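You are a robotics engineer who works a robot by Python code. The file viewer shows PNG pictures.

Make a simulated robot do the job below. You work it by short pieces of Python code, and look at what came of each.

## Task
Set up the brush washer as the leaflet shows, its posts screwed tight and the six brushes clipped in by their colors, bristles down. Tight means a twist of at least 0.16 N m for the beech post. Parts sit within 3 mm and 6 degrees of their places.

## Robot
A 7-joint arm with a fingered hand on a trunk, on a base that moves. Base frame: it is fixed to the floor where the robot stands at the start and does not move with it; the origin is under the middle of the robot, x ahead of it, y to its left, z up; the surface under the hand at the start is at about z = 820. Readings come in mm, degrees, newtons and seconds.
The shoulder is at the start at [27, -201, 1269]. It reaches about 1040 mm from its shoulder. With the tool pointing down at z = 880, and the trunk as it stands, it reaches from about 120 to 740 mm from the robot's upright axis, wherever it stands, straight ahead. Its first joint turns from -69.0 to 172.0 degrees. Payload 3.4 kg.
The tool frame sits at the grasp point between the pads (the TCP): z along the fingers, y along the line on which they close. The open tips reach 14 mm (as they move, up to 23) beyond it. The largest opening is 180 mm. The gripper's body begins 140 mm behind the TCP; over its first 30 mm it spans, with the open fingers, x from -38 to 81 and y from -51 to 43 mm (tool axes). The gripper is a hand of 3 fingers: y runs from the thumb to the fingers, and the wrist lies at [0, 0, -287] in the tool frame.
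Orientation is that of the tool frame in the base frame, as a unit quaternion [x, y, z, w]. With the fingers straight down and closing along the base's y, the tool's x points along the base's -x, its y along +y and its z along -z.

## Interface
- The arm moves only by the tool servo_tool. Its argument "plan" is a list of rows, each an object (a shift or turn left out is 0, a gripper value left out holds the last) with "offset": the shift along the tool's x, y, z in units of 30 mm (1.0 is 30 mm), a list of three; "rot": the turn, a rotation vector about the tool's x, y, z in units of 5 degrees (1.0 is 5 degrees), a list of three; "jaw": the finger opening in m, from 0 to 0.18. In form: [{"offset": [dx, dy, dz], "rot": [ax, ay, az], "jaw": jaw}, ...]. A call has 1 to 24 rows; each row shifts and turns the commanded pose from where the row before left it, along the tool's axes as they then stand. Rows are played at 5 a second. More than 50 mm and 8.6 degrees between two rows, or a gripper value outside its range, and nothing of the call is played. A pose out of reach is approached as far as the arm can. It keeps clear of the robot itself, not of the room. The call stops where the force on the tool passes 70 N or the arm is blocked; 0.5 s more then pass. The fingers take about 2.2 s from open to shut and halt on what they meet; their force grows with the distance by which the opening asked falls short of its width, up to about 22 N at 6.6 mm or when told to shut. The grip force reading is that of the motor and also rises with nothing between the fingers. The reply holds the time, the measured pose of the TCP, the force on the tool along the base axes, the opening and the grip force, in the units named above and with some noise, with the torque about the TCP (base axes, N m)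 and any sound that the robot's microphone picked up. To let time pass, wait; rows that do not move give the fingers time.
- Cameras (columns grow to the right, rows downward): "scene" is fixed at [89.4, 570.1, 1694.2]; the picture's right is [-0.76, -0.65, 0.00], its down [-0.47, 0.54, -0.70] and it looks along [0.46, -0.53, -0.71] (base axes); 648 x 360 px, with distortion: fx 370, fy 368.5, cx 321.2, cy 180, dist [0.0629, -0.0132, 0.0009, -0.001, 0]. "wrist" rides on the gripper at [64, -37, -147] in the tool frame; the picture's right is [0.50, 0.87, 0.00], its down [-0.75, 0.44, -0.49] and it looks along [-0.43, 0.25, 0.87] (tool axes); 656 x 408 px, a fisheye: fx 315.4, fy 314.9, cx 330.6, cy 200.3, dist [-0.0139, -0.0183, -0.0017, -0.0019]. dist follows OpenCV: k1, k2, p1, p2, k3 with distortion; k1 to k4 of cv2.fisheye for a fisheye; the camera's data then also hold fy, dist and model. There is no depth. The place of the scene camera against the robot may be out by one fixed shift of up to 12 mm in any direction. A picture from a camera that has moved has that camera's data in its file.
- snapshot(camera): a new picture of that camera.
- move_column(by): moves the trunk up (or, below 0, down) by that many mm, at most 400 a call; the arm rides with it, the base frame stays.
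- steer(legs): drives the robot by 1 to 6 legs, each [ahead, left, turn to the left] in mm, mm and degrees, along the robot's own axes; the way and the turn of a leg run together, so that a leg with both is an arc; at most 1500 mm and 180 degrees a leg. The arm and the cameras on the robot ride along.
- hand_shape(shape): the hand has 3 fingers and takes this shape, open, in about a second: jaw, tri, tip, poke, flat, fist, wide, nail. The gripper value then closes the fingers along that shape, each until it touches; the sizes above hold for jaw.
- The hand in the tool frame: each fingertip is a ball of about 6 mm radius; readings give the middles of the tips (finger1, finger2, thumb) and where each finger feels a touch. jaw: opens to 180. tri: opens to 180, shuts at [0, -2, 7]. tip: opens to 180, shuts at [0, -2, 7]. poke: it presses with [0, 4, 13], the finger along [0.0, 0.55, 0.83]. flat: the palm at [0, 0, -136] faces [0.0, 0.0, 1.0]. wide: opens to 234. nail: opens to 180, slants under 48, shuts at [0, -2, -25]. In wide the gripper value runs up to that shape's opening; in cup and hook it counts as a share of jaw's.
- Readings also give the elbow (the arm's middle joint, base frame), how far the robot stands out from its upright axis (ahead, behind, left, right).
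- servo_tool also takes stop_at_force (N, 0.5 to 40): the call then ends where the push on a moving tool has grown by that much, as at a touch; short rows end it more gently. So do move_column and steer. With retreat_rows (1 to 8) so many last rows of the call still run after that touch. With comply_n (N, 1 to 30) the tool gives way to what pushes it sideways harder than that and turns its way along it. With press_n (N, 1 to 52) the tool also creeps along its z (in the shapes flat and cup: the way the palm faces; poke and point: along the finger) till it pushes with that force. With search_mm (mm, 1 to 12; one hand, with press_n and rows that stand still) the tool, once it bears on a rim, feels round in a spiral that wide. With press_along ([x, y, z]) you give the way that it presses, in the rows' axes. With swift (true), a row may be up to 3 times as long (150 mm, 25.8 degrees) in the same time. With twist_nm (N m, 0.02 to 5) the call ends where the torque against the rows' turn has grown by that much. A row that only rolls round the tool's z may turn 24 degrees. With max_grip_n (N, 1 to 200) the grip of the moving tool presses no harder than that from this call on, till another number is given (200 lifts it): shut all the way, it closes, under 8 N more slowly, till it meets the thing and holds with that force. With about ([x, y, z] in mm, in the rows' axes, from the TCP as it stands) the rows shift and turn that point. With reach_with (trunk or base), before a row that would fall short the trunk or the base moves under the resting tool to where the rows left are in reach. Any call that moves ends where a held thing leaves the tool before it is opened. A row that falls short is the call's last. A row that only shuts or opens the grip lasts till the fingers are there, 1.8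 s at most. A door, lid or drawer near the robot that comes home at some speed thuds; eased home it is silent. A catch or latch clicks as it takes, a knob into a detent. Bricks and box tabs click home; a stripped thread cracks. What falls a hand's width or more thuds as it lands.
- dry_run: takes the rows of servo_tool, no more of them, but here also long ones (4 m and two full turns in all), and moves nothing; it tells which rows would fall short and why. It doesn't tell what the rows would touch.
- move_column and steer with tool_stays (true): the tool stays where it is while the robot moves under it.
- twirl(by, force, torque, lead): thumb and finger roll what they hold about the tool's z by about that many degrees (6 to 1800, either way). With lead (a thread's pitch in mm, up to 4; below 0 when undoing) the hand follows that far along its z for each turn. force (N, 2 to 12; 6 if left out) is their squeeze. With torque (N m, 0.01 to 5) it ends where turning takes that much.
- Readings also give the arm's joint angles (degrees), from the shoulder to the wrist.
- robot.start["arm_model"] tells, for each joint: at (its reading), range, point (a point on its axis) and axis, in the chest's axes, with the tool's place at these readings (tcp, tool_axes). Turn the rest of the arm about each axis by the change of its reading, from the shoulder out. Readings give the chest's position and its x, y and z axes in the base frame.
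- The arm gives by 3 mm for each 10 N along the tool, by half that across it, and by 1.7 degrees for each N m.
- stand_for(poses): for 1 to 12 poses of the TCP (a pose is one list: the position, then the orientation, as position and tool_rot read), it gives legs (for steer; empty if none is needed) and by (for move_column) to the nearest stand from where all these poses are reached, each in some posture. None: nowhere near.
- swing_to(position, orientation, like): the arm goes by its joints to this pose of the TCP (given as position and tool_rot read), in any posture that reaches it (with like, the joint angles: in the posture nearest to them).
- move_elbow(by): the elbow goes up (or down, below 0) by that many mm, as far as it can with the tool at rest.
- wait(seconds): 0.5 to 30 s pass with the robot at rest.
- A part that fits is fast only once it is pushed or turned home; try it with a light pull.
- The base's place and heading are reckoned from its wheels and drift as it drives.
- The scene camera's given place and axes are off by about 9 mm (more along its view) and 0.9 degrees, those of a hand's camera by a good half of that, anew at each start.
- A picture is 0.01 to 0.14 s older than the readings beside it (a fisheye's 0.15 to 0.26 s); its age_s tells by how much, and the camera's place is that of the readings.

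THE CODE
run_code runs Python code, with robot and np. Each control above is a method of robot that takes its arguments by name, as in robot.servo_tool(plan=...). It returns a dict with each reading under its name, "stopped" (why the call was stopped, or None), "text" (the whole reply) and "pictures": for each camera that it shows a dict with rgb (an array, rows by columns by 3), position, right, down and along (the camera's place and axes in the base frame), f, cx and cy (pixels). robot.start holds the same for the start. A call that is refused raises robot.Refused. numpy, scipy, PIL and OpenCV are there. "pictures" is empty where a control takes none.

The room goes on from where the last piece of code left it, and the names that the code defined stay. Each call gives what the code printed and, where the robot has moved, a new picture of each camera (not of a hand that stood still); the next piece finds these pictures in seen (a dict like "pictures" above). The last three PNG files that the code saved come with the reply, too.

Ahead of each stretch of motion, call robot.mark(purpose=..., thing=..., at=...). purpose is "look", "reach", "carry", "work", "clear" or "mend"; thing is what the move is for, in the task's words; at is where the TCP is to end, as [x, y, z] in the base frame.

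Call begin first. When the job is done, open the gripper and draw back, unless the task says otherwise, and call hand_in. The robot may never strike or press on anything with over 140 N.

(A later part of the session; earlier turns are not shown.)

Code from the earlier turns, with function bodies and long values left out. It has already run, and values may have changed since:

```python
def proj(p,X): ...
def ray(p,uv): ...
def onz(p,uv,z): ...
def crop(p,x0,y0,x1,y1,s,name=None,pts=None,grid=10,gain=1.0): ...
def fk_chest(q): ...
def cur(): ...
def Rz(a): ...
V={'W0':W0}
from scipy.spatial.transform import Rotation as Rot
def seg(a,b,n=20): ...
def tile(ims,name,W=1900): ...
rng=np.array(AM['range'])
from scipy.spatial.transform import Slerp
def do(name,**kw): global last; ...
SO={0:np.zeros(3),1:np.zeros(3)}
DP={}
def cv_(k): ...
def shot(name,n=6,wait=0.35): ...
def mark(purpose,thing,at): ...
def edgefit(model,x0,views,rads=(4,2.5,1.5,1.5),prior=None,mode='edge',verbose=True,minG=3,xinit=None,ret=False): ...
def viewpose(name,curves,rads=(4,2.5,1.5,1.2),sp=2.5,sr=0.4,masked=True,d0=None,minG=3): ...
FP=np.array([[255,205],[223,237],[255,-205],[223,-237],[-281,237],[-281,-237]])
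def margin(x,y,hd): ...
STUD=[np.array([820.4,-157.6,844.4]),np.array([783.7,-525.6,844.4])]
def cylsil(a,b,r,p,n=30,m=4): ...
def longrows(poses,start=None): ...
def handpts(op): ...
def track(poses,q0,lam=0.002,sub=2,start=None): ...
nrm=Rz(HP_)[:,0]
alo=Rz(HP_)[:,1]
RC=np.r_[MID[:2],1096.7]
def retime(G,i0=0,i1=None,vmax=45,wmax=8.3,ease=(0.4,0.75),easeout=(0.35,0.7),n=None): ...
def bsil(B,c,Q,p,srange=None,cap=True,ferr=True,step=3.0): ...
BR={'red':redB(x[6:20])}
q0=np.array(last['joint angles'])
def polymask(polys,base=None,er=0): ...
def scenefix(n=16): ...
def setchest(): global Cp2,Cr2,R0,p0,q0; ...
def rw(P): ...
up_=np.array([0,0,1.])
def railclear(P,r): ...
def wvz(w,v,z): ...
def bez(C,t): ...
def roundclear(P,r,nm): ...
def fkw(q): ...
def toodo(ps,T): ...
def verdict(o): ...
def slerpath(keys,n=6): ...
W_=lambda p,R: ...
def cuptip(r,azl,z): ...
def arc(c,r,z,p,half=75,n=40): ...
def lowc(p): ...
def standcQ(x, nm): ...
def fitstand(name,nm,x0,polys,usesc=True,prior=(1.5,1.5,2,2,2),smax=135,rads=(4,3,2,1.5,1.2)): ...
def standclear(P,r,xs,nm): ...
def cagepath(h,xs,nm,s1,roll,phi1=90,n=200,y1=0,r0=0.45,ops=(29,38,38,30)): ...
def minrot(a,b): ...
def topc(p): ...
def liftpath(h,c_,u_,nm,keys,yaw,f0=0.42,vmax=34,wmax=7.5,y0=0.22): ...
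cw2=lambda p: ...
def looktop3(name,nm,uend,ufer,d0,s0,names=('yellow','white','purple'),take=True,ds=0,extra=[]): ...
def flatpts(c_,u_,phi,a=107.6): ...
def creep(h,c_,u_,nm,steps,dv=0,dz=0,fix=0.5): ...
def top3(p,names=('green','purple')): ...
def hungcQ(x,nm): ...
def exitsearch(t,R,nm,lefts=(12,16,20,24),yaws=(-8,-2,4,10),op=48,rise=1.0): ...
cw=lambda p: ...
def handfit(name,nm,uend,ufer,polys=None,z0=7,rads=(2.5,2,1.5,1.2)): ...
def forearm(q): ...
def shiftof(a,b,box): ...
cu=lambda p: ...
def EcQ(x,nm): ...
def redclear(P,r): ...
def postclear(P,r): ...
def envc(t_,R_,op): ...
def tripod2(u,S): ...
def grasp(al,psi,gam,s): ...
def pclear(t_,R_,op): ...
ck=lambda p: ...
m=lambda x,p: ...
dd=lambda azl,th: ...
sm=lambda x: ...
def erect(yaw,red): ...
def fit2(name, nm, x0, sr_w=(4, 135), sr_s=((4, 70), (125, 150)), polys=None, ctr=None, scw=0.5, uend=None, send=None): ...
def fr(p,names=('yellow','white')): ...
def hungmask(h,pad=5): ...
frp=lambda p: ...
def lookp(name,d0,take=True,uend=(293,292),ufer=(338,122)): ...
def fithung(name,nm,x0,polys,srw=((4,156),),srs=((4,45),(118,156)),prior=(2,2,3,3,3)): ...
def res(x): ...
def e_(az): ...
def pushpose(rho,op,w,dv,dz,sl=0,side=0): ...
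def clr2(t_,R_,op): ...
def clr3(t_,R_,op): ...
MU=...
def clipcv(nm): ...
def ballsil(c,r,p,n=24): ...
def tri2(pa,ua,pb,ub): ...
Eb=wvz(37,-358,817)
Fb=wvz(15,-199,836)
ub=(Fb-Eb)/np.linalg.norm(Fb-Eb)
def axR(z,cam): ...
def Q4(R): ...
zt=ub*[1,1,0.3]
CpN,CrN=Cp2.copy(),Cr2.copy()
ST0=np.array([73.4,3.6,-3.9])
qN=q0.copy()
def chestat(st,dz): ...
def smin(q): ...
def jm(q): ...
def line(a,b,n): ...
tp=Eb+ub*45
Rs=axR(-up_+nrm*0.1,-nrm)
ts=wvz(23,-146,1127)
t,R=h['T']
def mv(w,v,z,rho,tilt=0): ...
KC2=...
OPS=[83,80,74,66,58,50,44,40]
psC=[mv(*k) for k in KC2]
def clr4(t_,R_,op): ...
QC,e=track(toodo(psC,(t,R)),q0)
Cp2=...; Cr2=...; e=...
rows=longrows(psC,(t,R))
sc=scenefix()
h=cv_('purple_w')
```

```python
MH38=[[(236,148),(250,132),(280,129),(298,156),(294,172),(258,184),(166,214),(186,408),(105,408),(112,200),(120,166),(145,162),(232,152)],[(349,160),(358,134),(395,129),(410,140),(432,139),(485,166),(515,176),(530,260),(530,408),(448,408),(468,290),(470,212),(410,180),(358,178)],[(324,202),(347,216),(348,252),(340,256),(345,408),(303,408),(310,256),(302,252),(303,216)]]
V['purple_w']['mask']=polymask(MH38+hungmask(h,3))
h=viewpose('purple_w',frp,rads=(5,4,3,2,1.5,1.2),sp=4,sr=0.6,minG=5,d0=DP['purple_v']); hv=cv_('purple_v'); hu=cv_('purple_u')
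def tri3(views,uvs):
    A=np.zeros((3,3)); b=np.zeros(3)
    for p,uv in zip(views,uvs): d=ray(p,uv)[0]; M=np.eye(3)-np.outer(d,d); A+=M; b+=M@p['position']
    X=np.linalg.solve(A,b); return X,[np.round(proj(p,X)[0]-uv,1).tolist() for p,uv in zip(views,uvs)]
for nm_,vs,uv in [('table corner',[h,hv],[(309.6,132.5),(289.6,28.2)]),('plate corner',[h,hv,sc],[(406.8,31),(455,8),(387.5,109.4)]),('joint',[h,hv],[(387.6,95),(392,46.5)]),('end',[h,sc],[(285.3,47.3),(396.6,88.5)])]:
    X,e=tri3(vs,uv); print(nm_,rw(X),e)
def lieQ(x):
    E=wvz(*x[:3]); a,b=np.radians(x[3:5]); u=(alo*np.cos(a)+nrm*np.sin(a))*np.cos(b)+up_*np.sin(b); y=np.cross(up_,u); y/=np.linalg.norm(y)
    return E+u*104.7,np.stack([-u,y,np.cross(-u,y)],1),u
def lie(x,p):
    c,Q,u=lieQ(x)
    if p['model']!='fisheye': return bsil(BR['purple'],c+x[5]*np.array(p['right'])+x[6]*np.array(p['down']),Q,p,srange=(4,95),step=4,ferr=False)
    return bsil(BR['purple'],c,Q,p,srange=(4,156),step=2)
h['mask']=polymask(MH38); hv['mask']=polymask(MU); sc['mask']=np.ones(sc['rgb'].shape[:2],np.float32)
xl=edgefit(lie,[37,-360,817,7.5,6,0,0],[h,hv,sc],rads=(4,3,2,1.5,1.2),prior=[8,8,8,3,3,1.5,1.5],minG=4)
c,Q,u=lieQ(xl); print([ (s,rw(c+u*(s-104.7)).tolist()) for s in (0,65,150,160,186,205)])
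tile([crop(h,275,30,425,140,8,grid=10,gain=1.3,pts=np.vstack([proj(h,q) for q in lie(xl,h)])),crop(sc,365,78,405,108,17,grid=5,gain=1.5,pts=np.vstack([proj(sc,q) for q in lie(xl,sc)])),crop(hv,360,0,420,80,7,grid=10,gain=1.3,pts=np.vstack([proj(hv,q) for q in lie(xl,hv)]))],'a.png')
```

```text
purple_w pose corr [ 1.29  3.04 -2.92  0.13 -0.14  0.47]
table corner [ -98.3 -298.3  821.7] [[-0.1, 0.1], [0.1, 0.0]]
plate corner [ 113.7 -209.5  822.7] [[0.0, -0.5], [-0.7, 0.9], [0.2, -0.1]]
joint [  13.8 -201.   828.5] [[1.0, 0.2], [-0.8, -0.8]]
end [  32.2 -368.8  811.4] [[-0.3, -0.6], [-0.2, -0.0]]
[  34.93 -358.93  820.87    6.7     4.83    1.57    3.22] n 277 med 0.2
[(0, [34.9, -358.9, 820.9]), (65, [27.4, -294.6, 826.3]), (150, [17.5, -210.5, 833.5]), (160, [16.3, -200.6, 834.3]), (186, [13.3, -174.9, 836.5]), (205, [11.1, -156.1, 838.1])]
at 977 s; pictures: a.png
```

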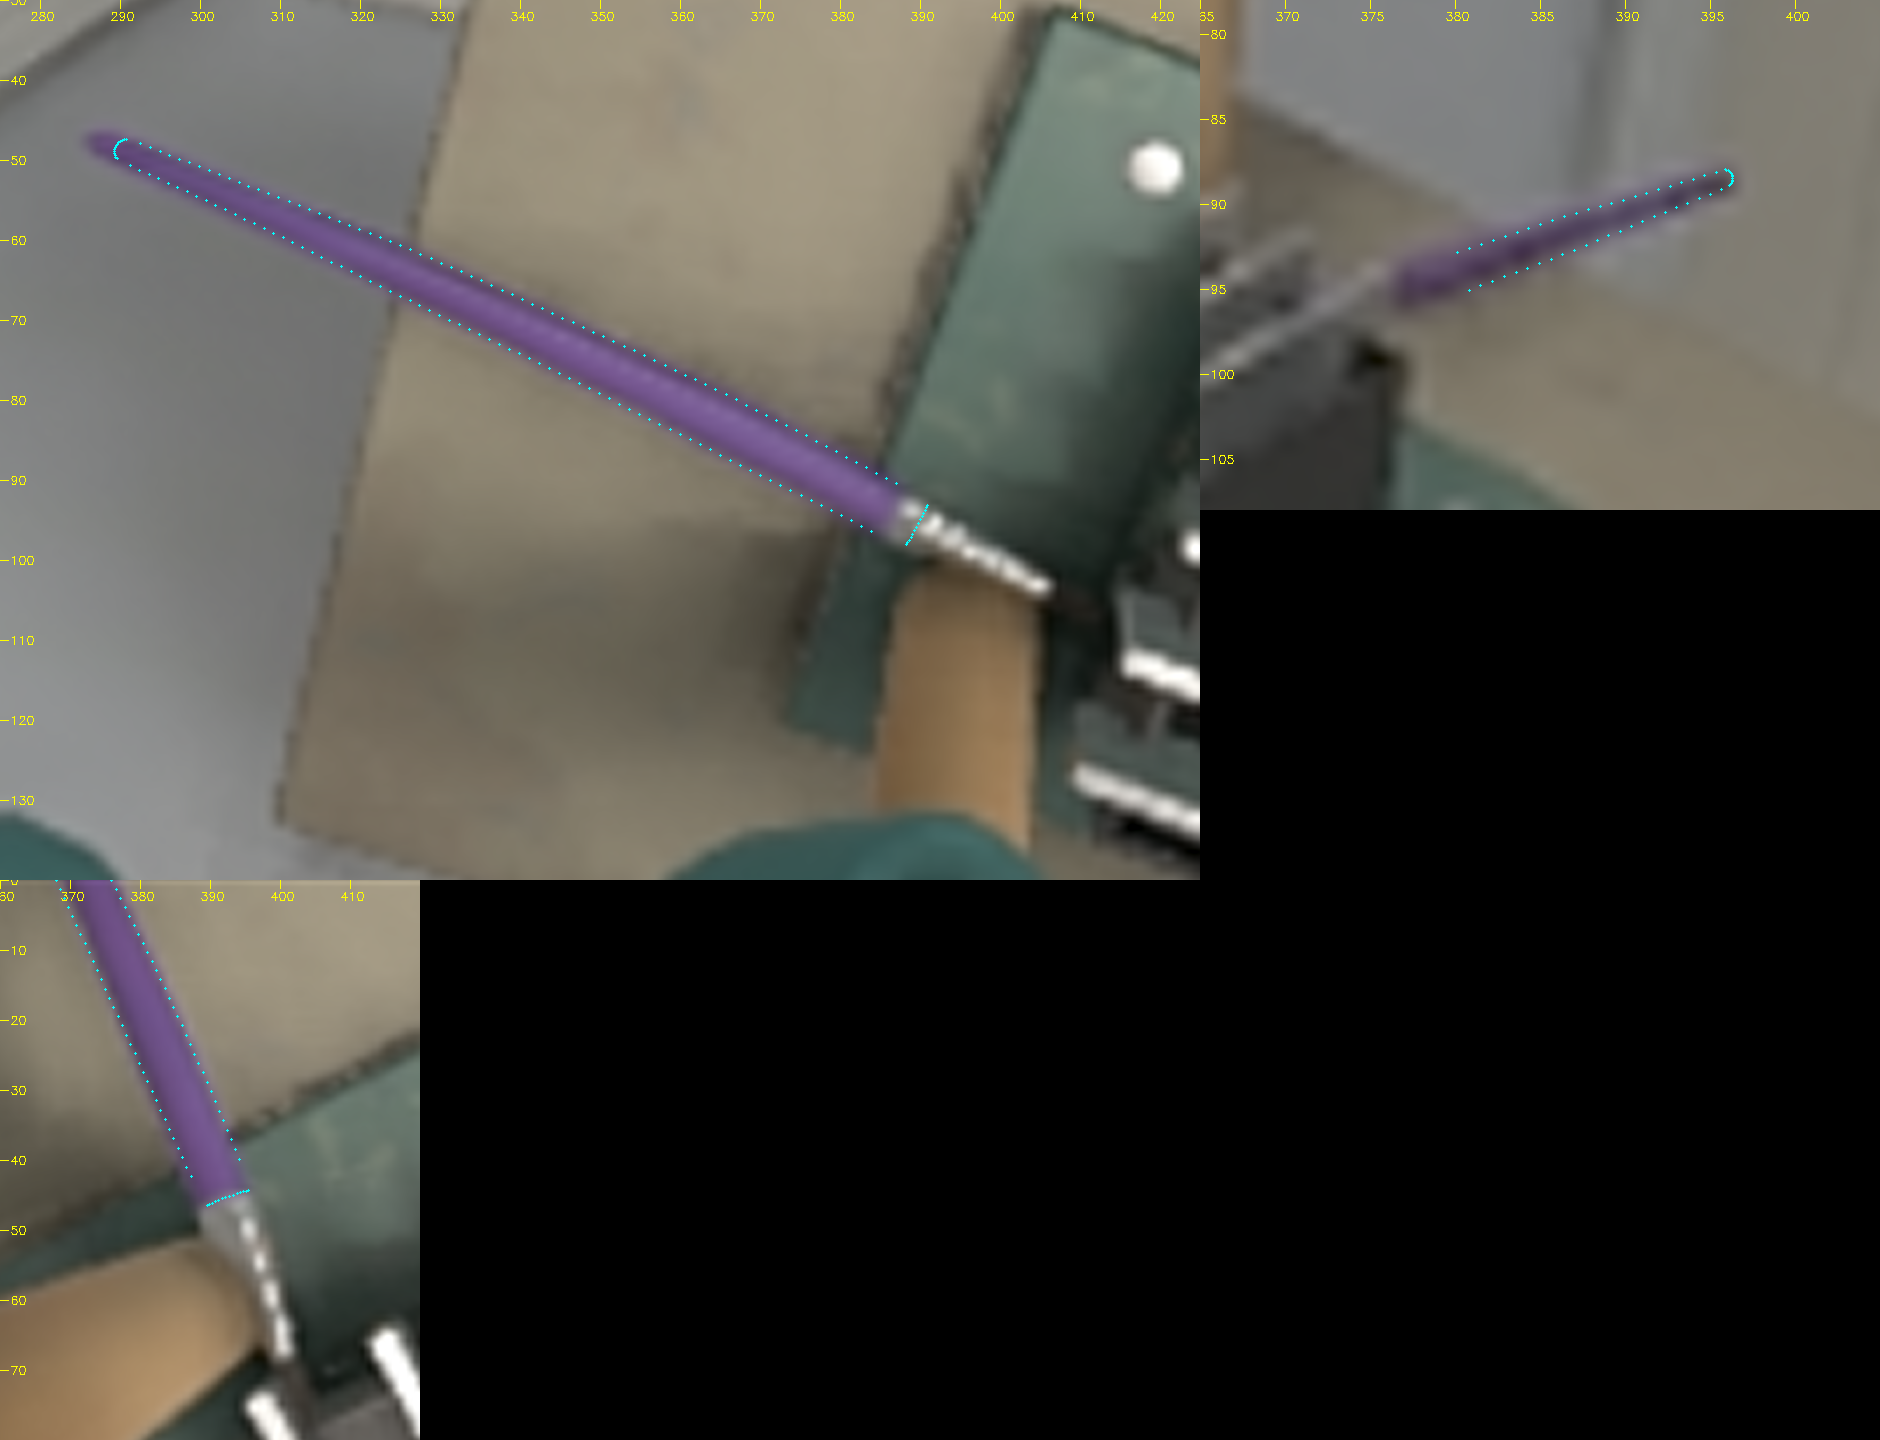

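```python
p_,R_=cur()
mark('mend','purple brush',p_+Rz(-3.9)@np.array([-15,-520,0]))
r=do('steer',legs=[[-15,-520,0]]); print(r['robot x, y, heading'],r['stands out'])
if r['stopped'] is None:
    NOW=6; SO[6]=SO[5].copy()
    shot('purple_x',10,wait=0.5)
    mark('mend','purple brush',cur()[0]-up_*260)
    r=do('move_column',by=-260); print(r['chest position'],r['chest axes'],r['stands out'],r['trunk travel left (down, up)'])
    shot('purple_y',10,wait=0.5)
    hx=cv_('purple_x'); hy=cv_('purple_y')
    tile([crop(q,0,0,656,408,1.45,grid=40,gain=1.2,pts=np.vstack([proj(q,c) for c in frp(q)+lie(xl,q)])) for q in (hx,hy)],'a.png',W=1920)
```

```text
t 980.7 stopped: None | pos [656.6, -1076.8, 1134.4] z [ 0.266 -0.165 -0.95 ] y [ 0.348  0.935 -0.065] F [0.3, -0.1, 0.7] T [-0.02, -0.01, -0.01] open 39.1 gf 0.1
   q [93.5, 59.2, -66.4, 62.9, -110.5, 96.9, 105.5] tips [[21.3, 13.9, 8.4], [-22.9, 13.1, 8.0], [0.6, -26.3, 6.9]]
[22.4, -514.9, -3.4] [716.0, 279.0, 267.0, 613.0]
t 984.7 stopped: None | pos [654.5, -1076.8, 876.1] z [ 0.266 -0.163 -0.95 ] y [ 0.352  0.934 -0.062] F [-0.2, 1.5, -0.3] T [-0.03, 0.0, 0.0] open 39.1 gf 0.0
   q [94.3, 69.6, -42.4, 83.4, -112.0, 106.5, 110.1] tips [[21.3, 13.9, 8.4], [-22.9, 13.1, 8.0], [0.6, -26.3, 6.9]]
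[130.7, -525.4, 1005.9] [[0.9376, -0.0555, -0.3432], [0.0614, 0.9981, 0.0062], [0.3422, -0.0269, 0.9393]] [715.0, 278.0, 268.0, 635.0] [-114.0, 429.0]
at 985 s; pictures: scene, wrist, a.png
```

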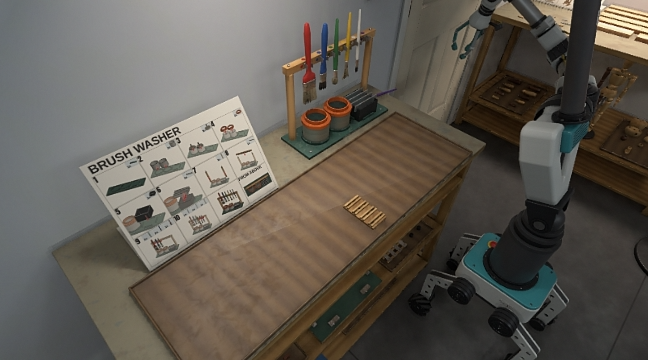

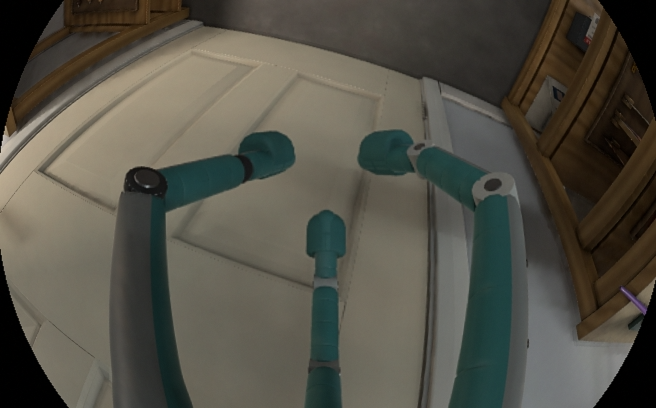

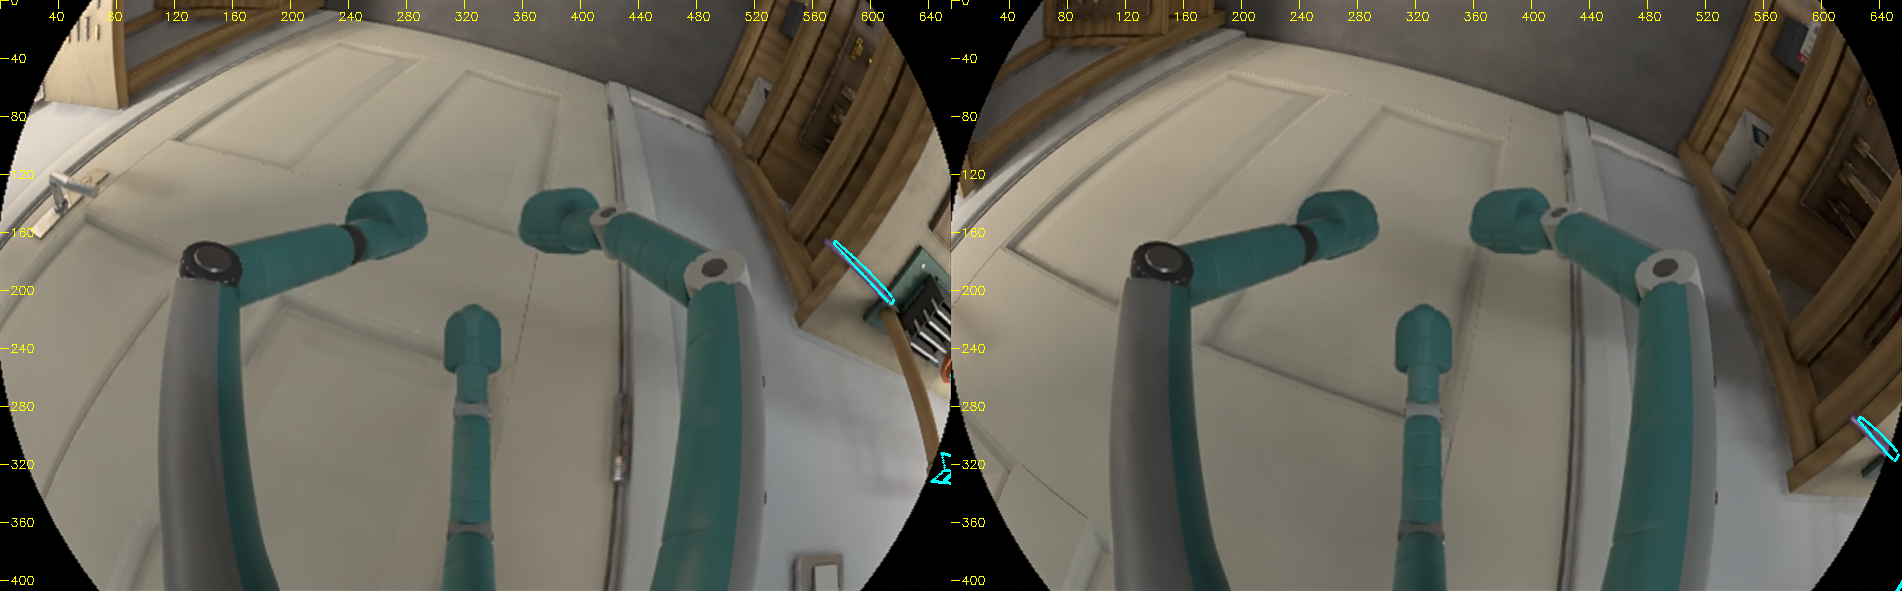

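```python
xl2=xl.copy(); xl2[:3]=[34.5,-362.5,819]; xl2[4]=5.5
c,Q,u=lieQ(xl2); Eb=c-u*104.7; ub=u
zt=Rz(-4)@ub; Rp=axR(zt,-nrm); print('tool z',zt.round(3),'nrm comp',zt@nrm,ub@nrm)
t,R=hy['T']; pre=Eb-ub*55+up_*3
n=120; tt=np.linspace(0,1,n); sl=Slerp([0,1],Rot.from_matrix([R,Rp]))
G=(np.array([bez([t,t+(pre-t)*0.35,pre-ub*90,pre],s) for s in tt]),sl(np.minimum(1,tt*1.04)).as_matrix())
ps=retime(G,vmax=42,wmax=7.8); rows=longrows(ps,(t,R))
for r_,o in zip(rows,np.linspace(39,30,len(rows))): r_['jaw']=0.039
setchest(); Qq,e=track(toodo(ps+[(Eb+ub*20,Rp),(Eb+ub*50,Rp)],(t,R)),q0); print(len(rows),e); print(Qq.round(0)); print([round(smin(q),2) for q in Qq])
print('elbow',[fkw(q)[2][3].round(0).tolist() for q in Qq[::4]])
print([ (rw(a).tolist(),round(float((-(a+handpts(39)[:,:3]@b.T-RC)@nrm-handpts(39)[:,3]).min()))) for a,b in ps[::2]])
print(robot.dry_run(plan=rows+longrows([(Eb+ub*50,Rp)],ps[-1]))['text'])
```

```text
tool z [0.28  0.955 0.096] nrm comp 0.18483532805337285 0.11615734546255206
16 0.0011799037459642484
[[  94.   70.  -42.   83. -112.  106.  110.]
 [  94.   69.  -42.   81. -110.  106.  110.]
 [  93.   68.  -41.   79. -106.  106.  112.]
 [  91.   67.  -39.   76. -100.  105.  114.]
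 [  88.   66.  -38.   73.  -95.  104.  116.]
 [  85.   65.  -36.   72.  -89.  102.  117.]
 [  82.   64.  -34.   70.  -83.  100.  119.]
 [  78.   62.  -32.   69.  -77.   97.  120.]
 [  73.   61.  -30.   68.  -72.   95.  121.]
 [  69.   59.  -28.   68.  -67.   92.  122.]
 [  64.   57.  -26.   68.  -62.   89.  122.]
 [  60.   54.  -24.   68.  -57.   86.  122.]
 [  56.   51.  -22.   68.  -53.   84.  122.]
 [  53.   47.  -20.   68.  -49.   82.  121.]
 [  50.   43.  -18.   68.  -45.   80.  121.]
 [  48.   40.  -17.   68.  -43.   79.  120.]
 [  48.   39.  -17.   69.  -43.   77.  121.]
 [  49.   34.  -21.   73.  -47.   70.  123.]
 [  50.   32.  -22.   75.  -48.   67.  124.]]
[np.float64(0.39), np.float64(0.38), np.float64(0.37), np.float64(0.36), np.float64(0.35), np.float64(0.34), np.float64(0.33), np.float64(0.32), np.float64(0.32), np.float64(0.31), np.float64(0.31), np.float64(0.32), np.float64(0.32), np.float64(0.32), np.float64(0.33), np.float64(0.33), np.float64(0.34), np.float64(0.36), np.float64(0.37)]
elbow [[268.0, -1084.0, 981.0], [287.0, -1074.0, 958.0], [292.0, -1060.0, 901.0], [290.0, -1022.0, 814.0], [291.0, -964.0, 744.0]]
[([75.3, -747.7, 872.8], 20), ([70.8, -704.0, 864.1], 13), ([65.7, -653.6, 852.7], 5), ([60.7, -603.5, 841.0], -2), ([55.7, -554.6, 830.3], -9), ([50.9, -507.8, 821.7], -14), ([46.2, -463.9, 816.6], -18), ([42.4, -429.7, 815.9], -21)]
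every row is in reach
fingertips at the last pose, as now bent (base frame): [[736.0, -630.0, 844.0], [773.0, -639.0, 821.0], [735.0, -627.0, 799.0]]
at 985 s; pictures: scene, wrist
```

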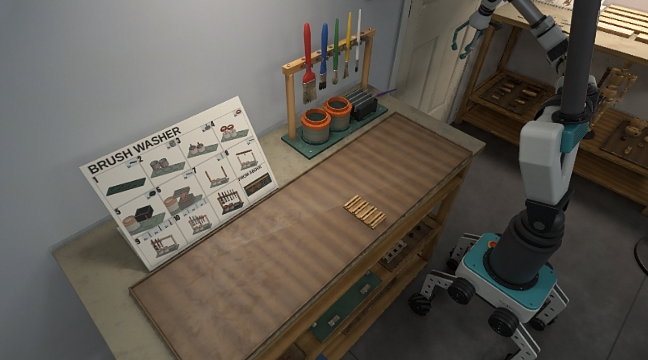

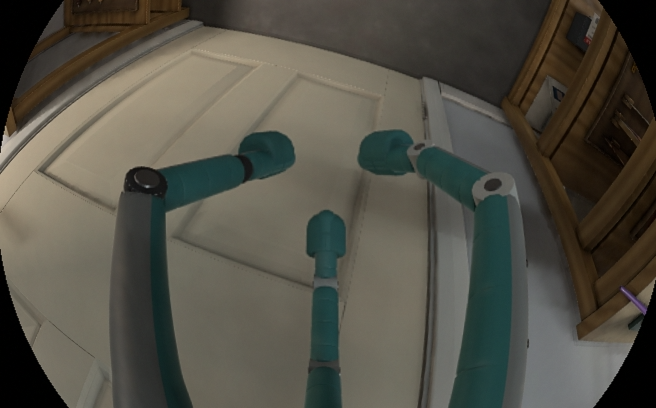

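```python
for r_,o in zip(rows,np.linspace(39,30,len(rows))): r_['jaw']=round(o)/1000
mark('mend','purple brush',toodo(ps,(t,R))[-1][0])
r=do('servo_tool',plan=rows)
shot('purple_z',14,wait=0.6); sc=scenefix(); sc['position']=np.array(V['green_a']['sc']['position']); V['purple_z']['sc']=sc
h=cv_('purple_z')
def tablecv(p=None,zt=820.5): return [seg(wvz(-98,-298.5,zt),wvz(200,-298.5,zt),60),seg(wvz(-98,-298.5,zt),wvz(-98,-150,zt),20)]
def postcv(p): c=np.r_[STUD[0][:2],0] if STUD[0][1]<STUD[1][1] else np.r_[STUD[1][:2],0]; return cylsil(c+[0,0,835],c+[0,0,1084],12.95,p,30,4)
tile([crop(h,100,0,600,400,3,grid=20,gain=1.2,pts=np.vstack([proj(h,c) for c in frp(h)+lie(xl2,h)+tablecv()+postcv(h)])),crop(sc,360,50,470,130,4,grid=10,gain=1.4)],'a.png',W=1950)
```

```text
t 988.4 stopped: None | pos [721.7, -740.3, 813.9] z [0.275 0.957 0.094] y [ 0.474 -0.22   0.853] F [-0.2, 0.7, 0.6] T [0.03, -0.02, 0.01] open 31.3 gf 0.0
   q [47.4, 38.1, -16.8, 69.7, -43.9, 77.5, 121.1] tips [[18.8, 10.7, 7.4], [-19.6, 10.7, 7.1], [0.3, -21.9, 7.6]]
    {"joints allow a turn about the tool's z of": [80.0, -300.0]}
scene shift [ 0.53 -1.44]
at 988 s; pictures: scene, wrist, a.png
```

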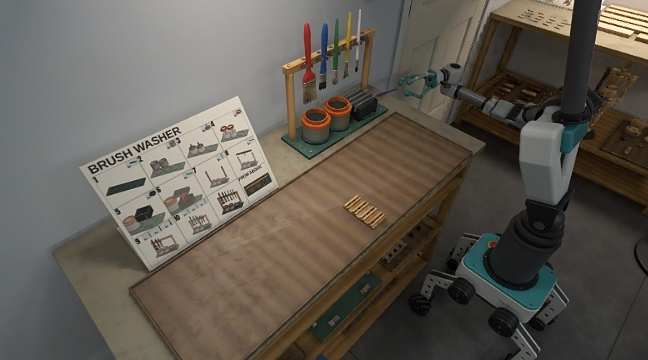

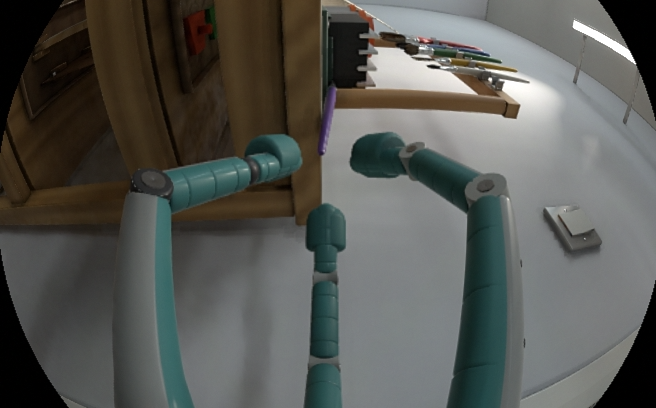

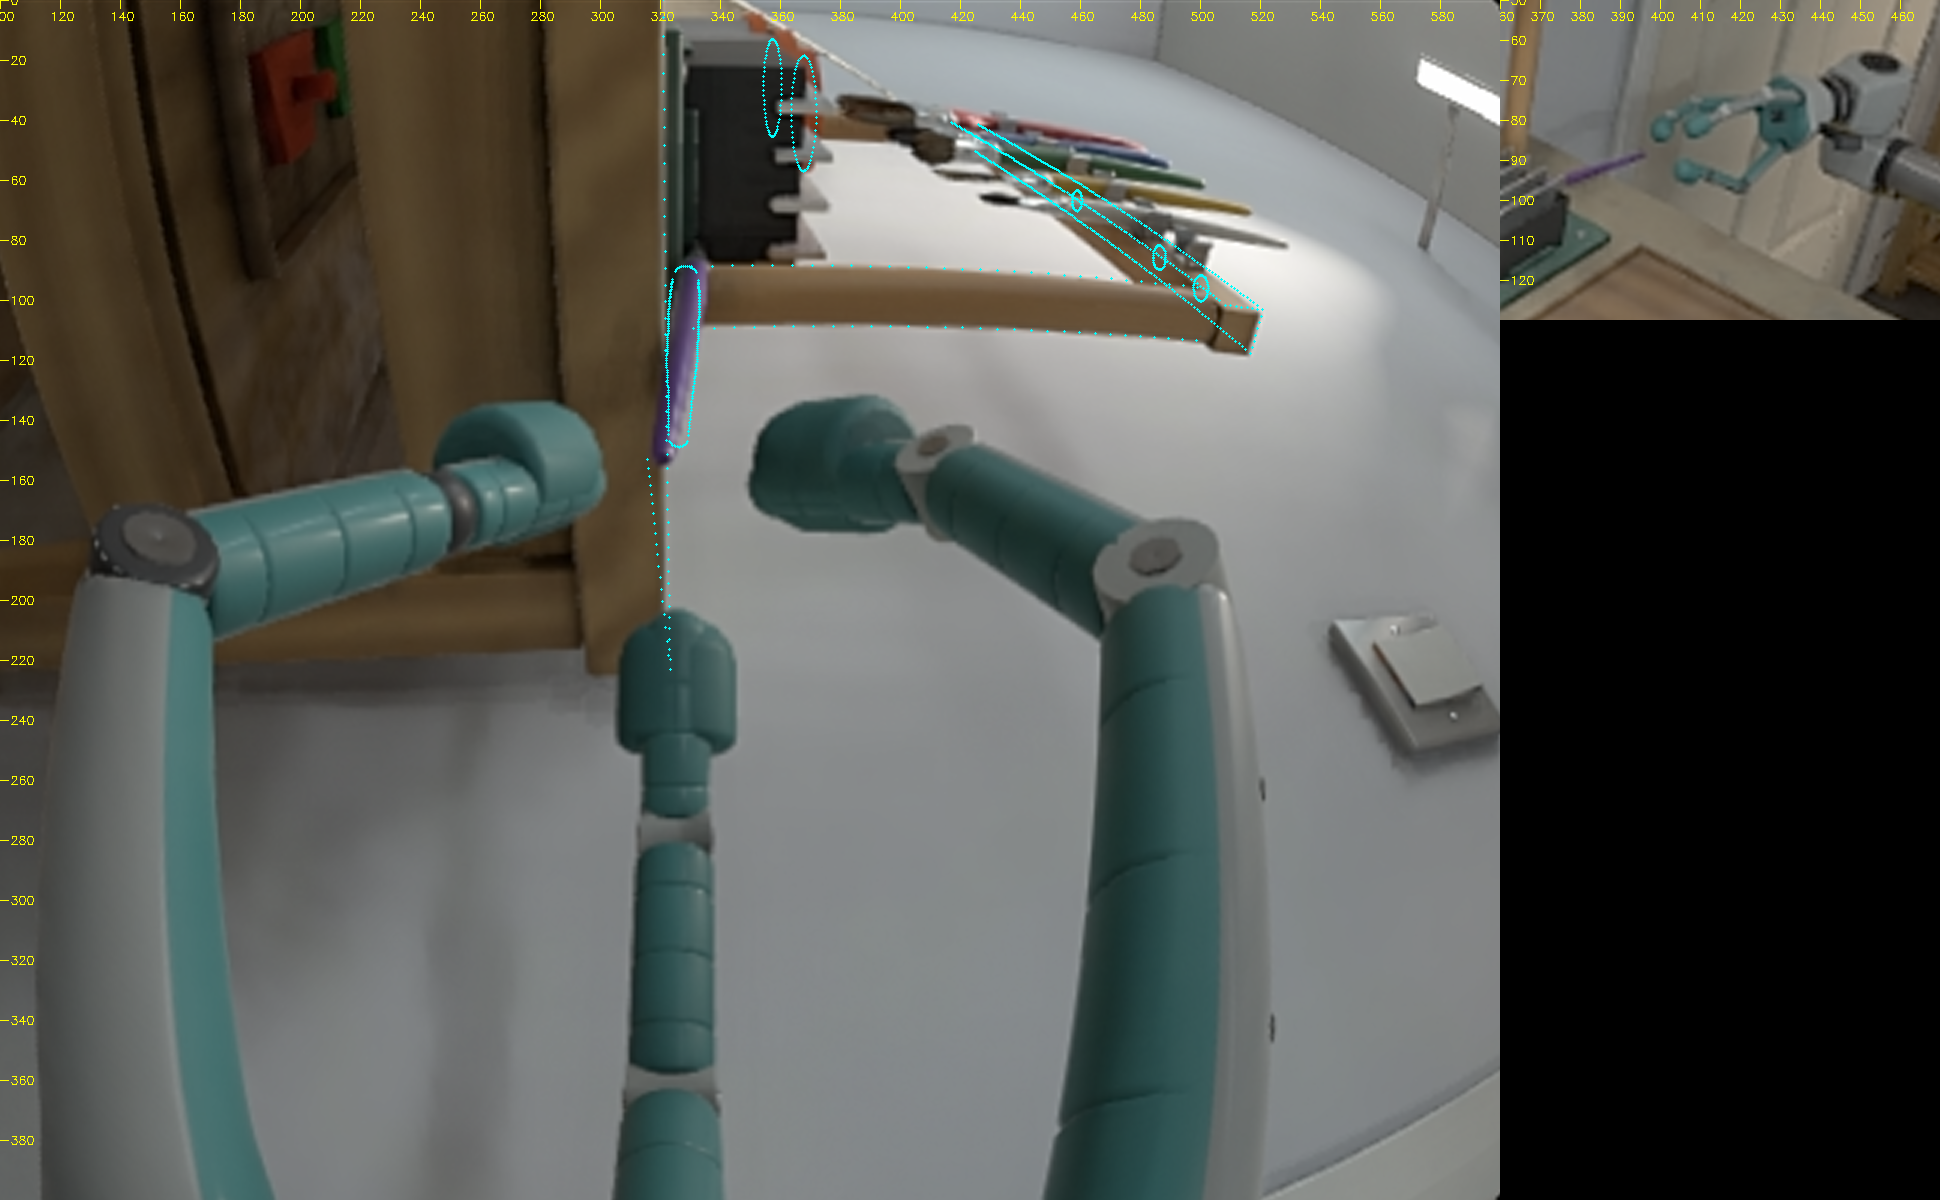

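```python
MHZ=[[(243,148),(256,132),(288,131),(304,156),(300,172),(258,184),(174,214),(196,408),(108,408),(118,200),(128,168),(155,165),(238,152)],[(347,160),(356,134),(395,129),(410,140),(428,139),(480,168),(510,176),(528,260),(528,408),(445,408),(462,290),(464,212),(410,180),(356,178)],[(325,200),(348,216),(348,250),(341,256),(345,408),(303,408),(310,256),(302,252),(303,216)]]
def railend(p): 
    c=[wvz(w,-200,RC[2]+z) for w,z in ((12,-12),(12,12),(-12,12),(-12,-12))]
    return [seg(c[i],c[(i+1)%4],10) for i in range(4)]+[seg(wvz(-12,-200,RC[2]-12),wvz(-12,120,RC[2]-12),40)]
sidecv=lambda p: postcv(p)+railend(p)+[seg(wvz(-98,-298.5,820.5),wvz(15,-298.5,820.5),40),seg(wvz(40,-298.5,820.5),wvz(200,-298.5,820.5),40),seg(wvz(-98,-298.5,795),wvz(-98,-298.5,820),12)]
V['purple_z']['mask']=polymask(MHZ+[[(316,84),(338,84),(330,158),(314,158)]])
h=viewpose('purple_z',sidecv,rads=(4,3,2,1.5,1.2),sp=5,sr=0.6,minG=5)
hw=cv_('purple_w'); hv=cv_('purple_v'); hw['mask']=polymask(MH38); hv['mask']=polymask(MU); hz=dict(h); hz['mask']=polymask(MHZ)
E3,e=tri3([hz,hw],[(321.3,153.5),(285.8,47.4)]); print('end',rw(E3),e)
x0=xl2.copy(); x0[:3]=rw(E3+ub*1.0)
xl3=edgefit(lie,x0,[hw,hv,hz],rads=(3,2,1.5,1.2),prior=[4,4,4,2,2,1,1],minG=4)
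c,Q,u=lieQ(xl3); print([ (s,rw(c+u*(s-104.7)).tolist()) for s in (0,65,150,160,186,205)])
tile([crop(h,280,60,540,240,4.5,grid=20,gain=1.3,pts=np.vstack([proj(h,q) for q in sidecv(h)])),crop(h,305,75,350,165,9,grid=10,gain=1.3,pts=np.vstack([proj(h,q) for q in lie(xl3,h)])),crop(hw,275,30,425,125,6,grid=10,gain=1.3,pts=np.vstack([proj(hw,q) for q in lie(xl3,hw)+tablecv()]))],'a.png')
```

```text
purple_z pose corr [-4.35  2.18  0.11  0.06 -0.48 -1.44]
end [  34.1 -365.4  816.3] [[0.8, 1.5], [0.5, -0.5]]
[  33.93 -362.9   817.23    6.13    5.92    1.57    3.22] n 316 med 0.28
[(0, [33.9, -362.9, 817.2]), (65, [27.0, -298.6, 823.9]), (150, [18.0, -214.6, 832.7]), (160, [16.9, -204.7, 833.7]), (186, [14.2, -178.9, 836.4]), (205, [12.2, -160.2, 838.4])]
at 988 s; pictures: a.png
```

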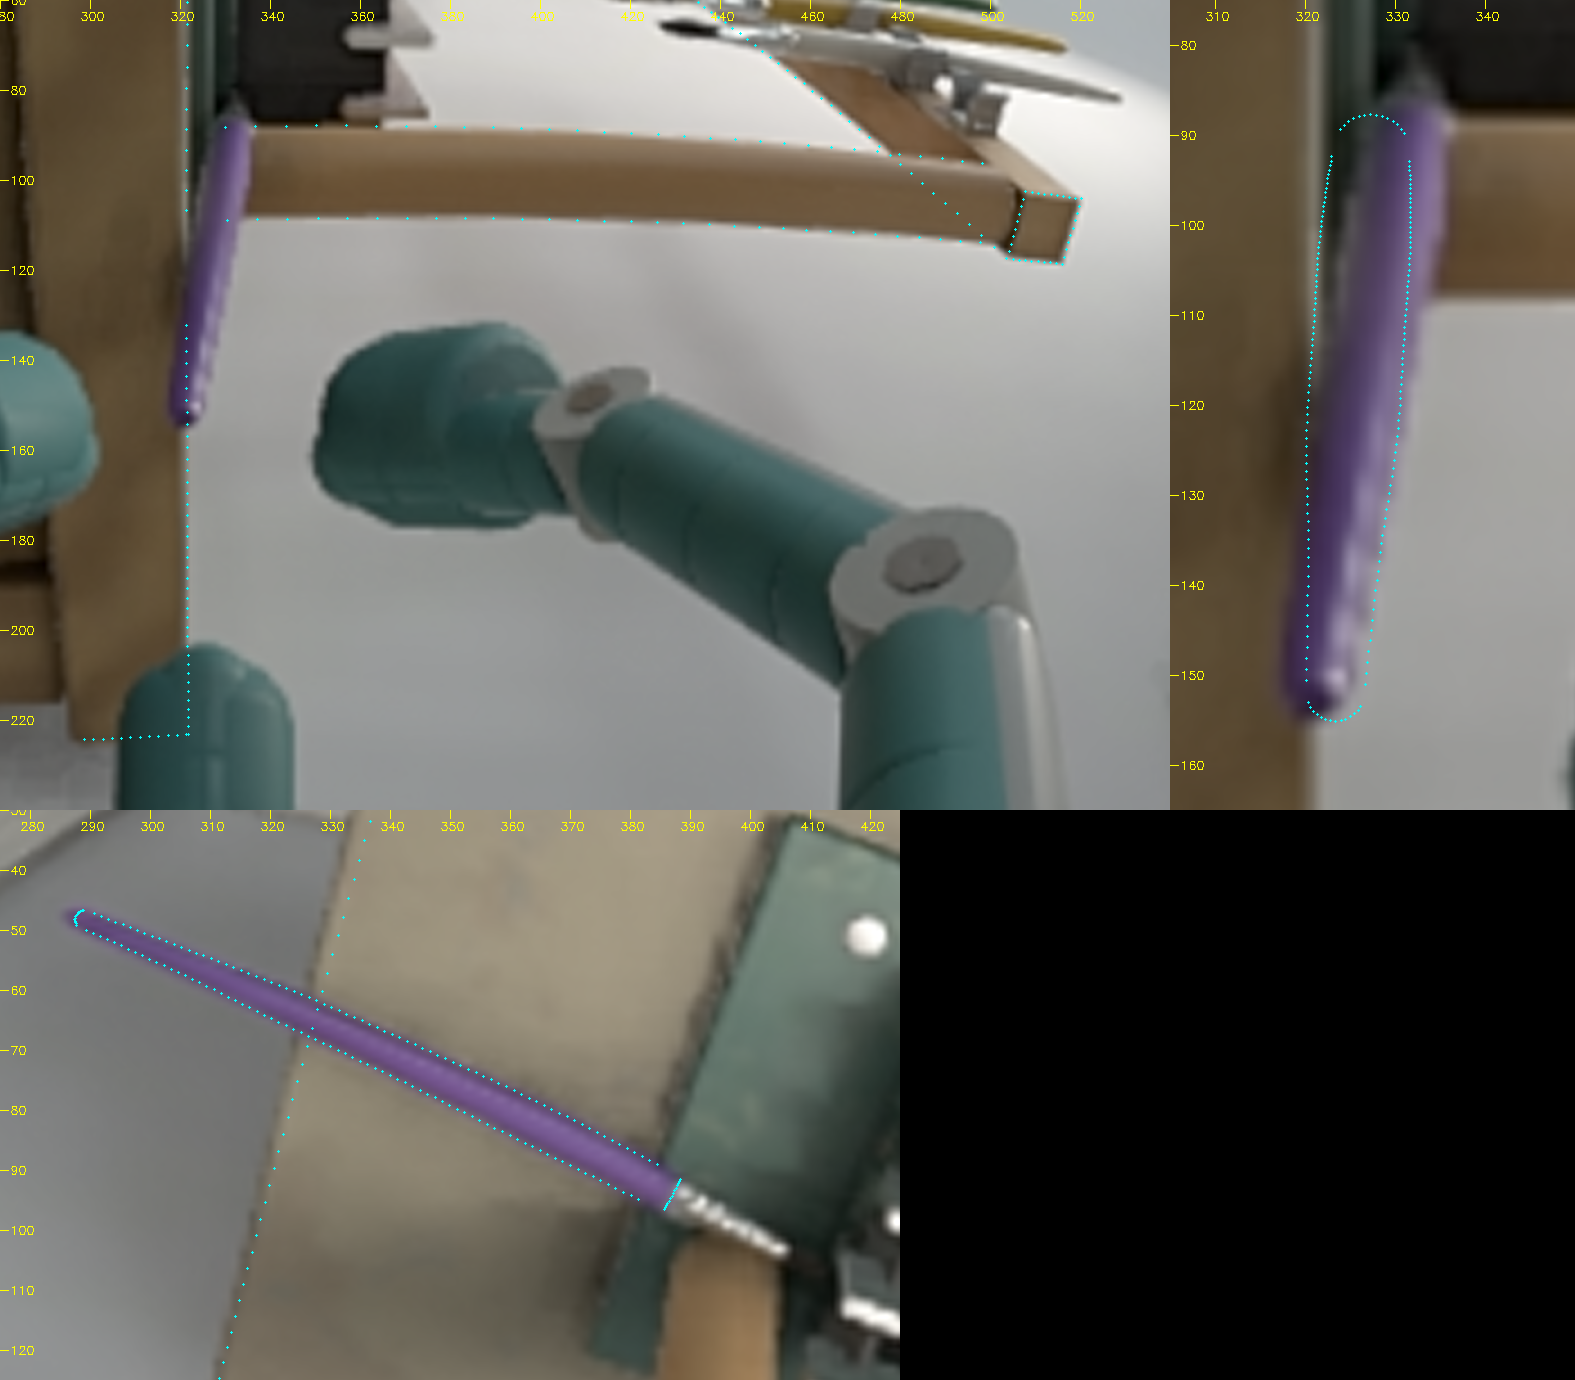

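```python
x0=np.array([33.9,-363.5,815.3,6.1,8.0,0,0])
xl3=edgefit(lie,x0,[hw,hv,hz],rads=(1.5,1.2,1.2),prior=[3,3,3,2,2,1,1],minG=4)
c,Q,u=lieQ(xl3); print([ (s,rw(c+u*(s-104.7)).tolist()) for s in (0,63,150,160,186,205)])
print('edge',[rw(q) for q in onz(hw,[(332.6,35),(327.2,60),(320,88),(312.5,119)],820.5)])
Eb=c-u*104.7; ub=u; t,R=h['T']; print('brush in tool',(R.T@(Eb-t)).round(1),(R.T@ub).round(3))
tile([crop(h,305,75,350,165,9,grid=10,gain=1.3,pts=np.vstack([proj(h,q) for q in lie(xl3,h)])),crop(hw,275,30,425,125,8,grid=10,gain=1.3,pts=np.vstack([proj(hw,q) for q in lie(xl3,hw)]))],'a.png')
VE=-300.6
def padlead(t_,R_,op):
    H=handpts(op); P=t_+H[:,:3]@R_.T; e=np.stack([VE-(P-RC)@alo,P[:,2]-820.5],1); return float((np.linalg.norm(np.maximum(e,0),axis=1)+np.minimum(e.max(1),0)-H[:,3]).min())
def gpose(s,yaw=3.5,pit=-2,up=0.7):
    z=Rot.from_rotvec(nrm*np.radians(pit)).as_matrix()@Rz(-yaw)@ub; R_=axR(z,-nrm); return Eb+ub*s+up_*up-R_[:,2]*7,R_
for s in (44,46,48): print(s,[round(padlead(*gpose(s),o),1) for o in (26,18,9)],gpose(s)[1][:,2].round(3))
```

```text
[  33.73 -362.5   815.85    5.7     7.89    0.      0.  ] n 347 med 0.32
[(0, [33.7, -362.5, 815.8]), (63, [27.5, -300.4, 824.5]), (150, [19.0, -214.7, 836.4]), (160, [18.0, -204.8, 837.8]), (186, [15.4, -179.2, 841.4]), (205, [13.6, -160.4, 844.0])]
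edge [array([  72.5, -302.8,  820.5]), array([  32.9, -300.7,  820.5]), array([ -14.7, -300.2,  820.5]), array([ -72. , -299.2,  820.5])]
brush in tool [-3.6 -3.1 52.9] [ 0.112 -0.021  0.993]
44 [2.6, 3.3, 4.0] [0.254 0.962 0.103]
46 [0.6, 1.3, 2.0] [0.254 0.962 0.103]
48 [-1.4, -0.7, 0.1] [0.254 0.962 0.103]
at 988 s; pictures: a.png
```

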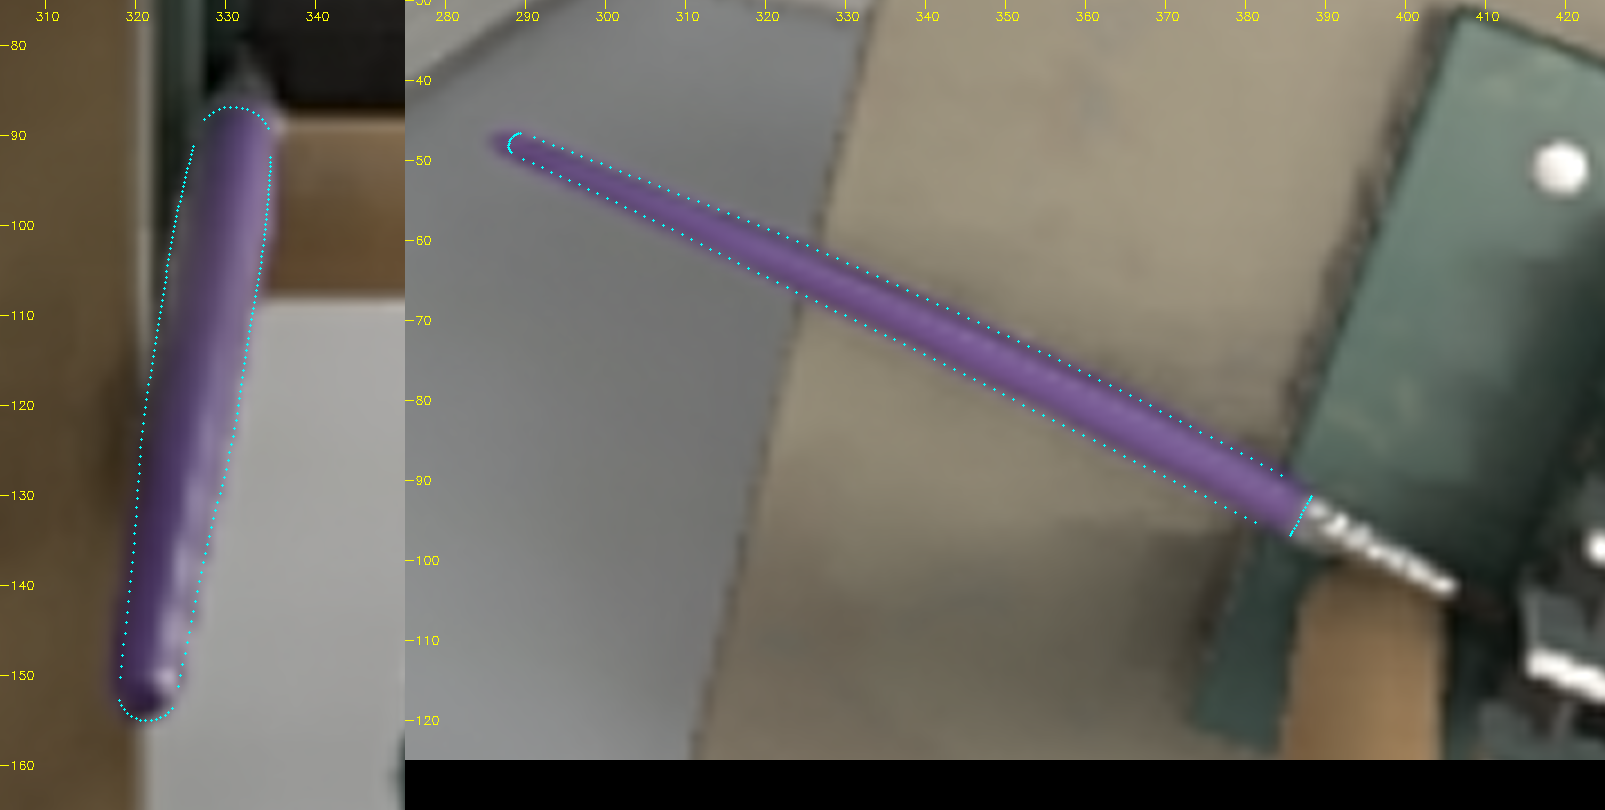

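```python
t,R=h['T']; tg,Rg=gpose(39)
lat=(tg-t)-ub*((tg-t)@ub); L=(tg-t)@ub; sl=Slerp([0,1],Rot.from_matrix([R,Rg])); print(L,lat.round(1))
ps=[(t+ub*L*a+lat*b,sl(b).as_matrix()) for a,b in zip((0.1,0.3,0.52,0.73,0.89,0.97,1),(0.3,0.75,1,1,1,1,1))]
rows=longrows(ps,(t,R))
for r_,o in zip(rows,(30,30,30,30,25,25,25)): r_['jaw']=o/1000
mark('mend','purple brush',toodo(ps,(t,R))[-1][0])
r=do('servo_tool',plan=rows)
shot('purple_A',14,wait=0.5); DP['purple_A']=DP['purple_z'].copy(); h=cv_('purple_A')
tile([crop(h,230,60,580,300,5.4,grid=20,gain=1.3,pts=np.vstack([proj(h,q) for q in sidecv(h)+lie(xl3,h)]))],'a.png')
```

```text
84.28871847559816 [ 6.8 -0.6 -5.5]
t 990.9 stopped: None | pos [745.2, -659.1, 820.2] z [0.228 0.969 0.095] y [ 0.485 -0.197  0.852] F [-0.1, 0.0, -0.1] T [0.02, 0.0, -0.03] open 24.5 gf 0.1
   q [52.0, 32.4, -22.6, 69.9, -46.7, 73.2, 122.4] tips [[16.1, 8.9, 7.3], [-16.3, 9.9, 6.7], [-0.2, -18.8, 7.7]]
    {"joints allow a turn about the tool's z of": [100.0, -300.0]}
at 991 s; pictures: scene, wrist, a.png
```

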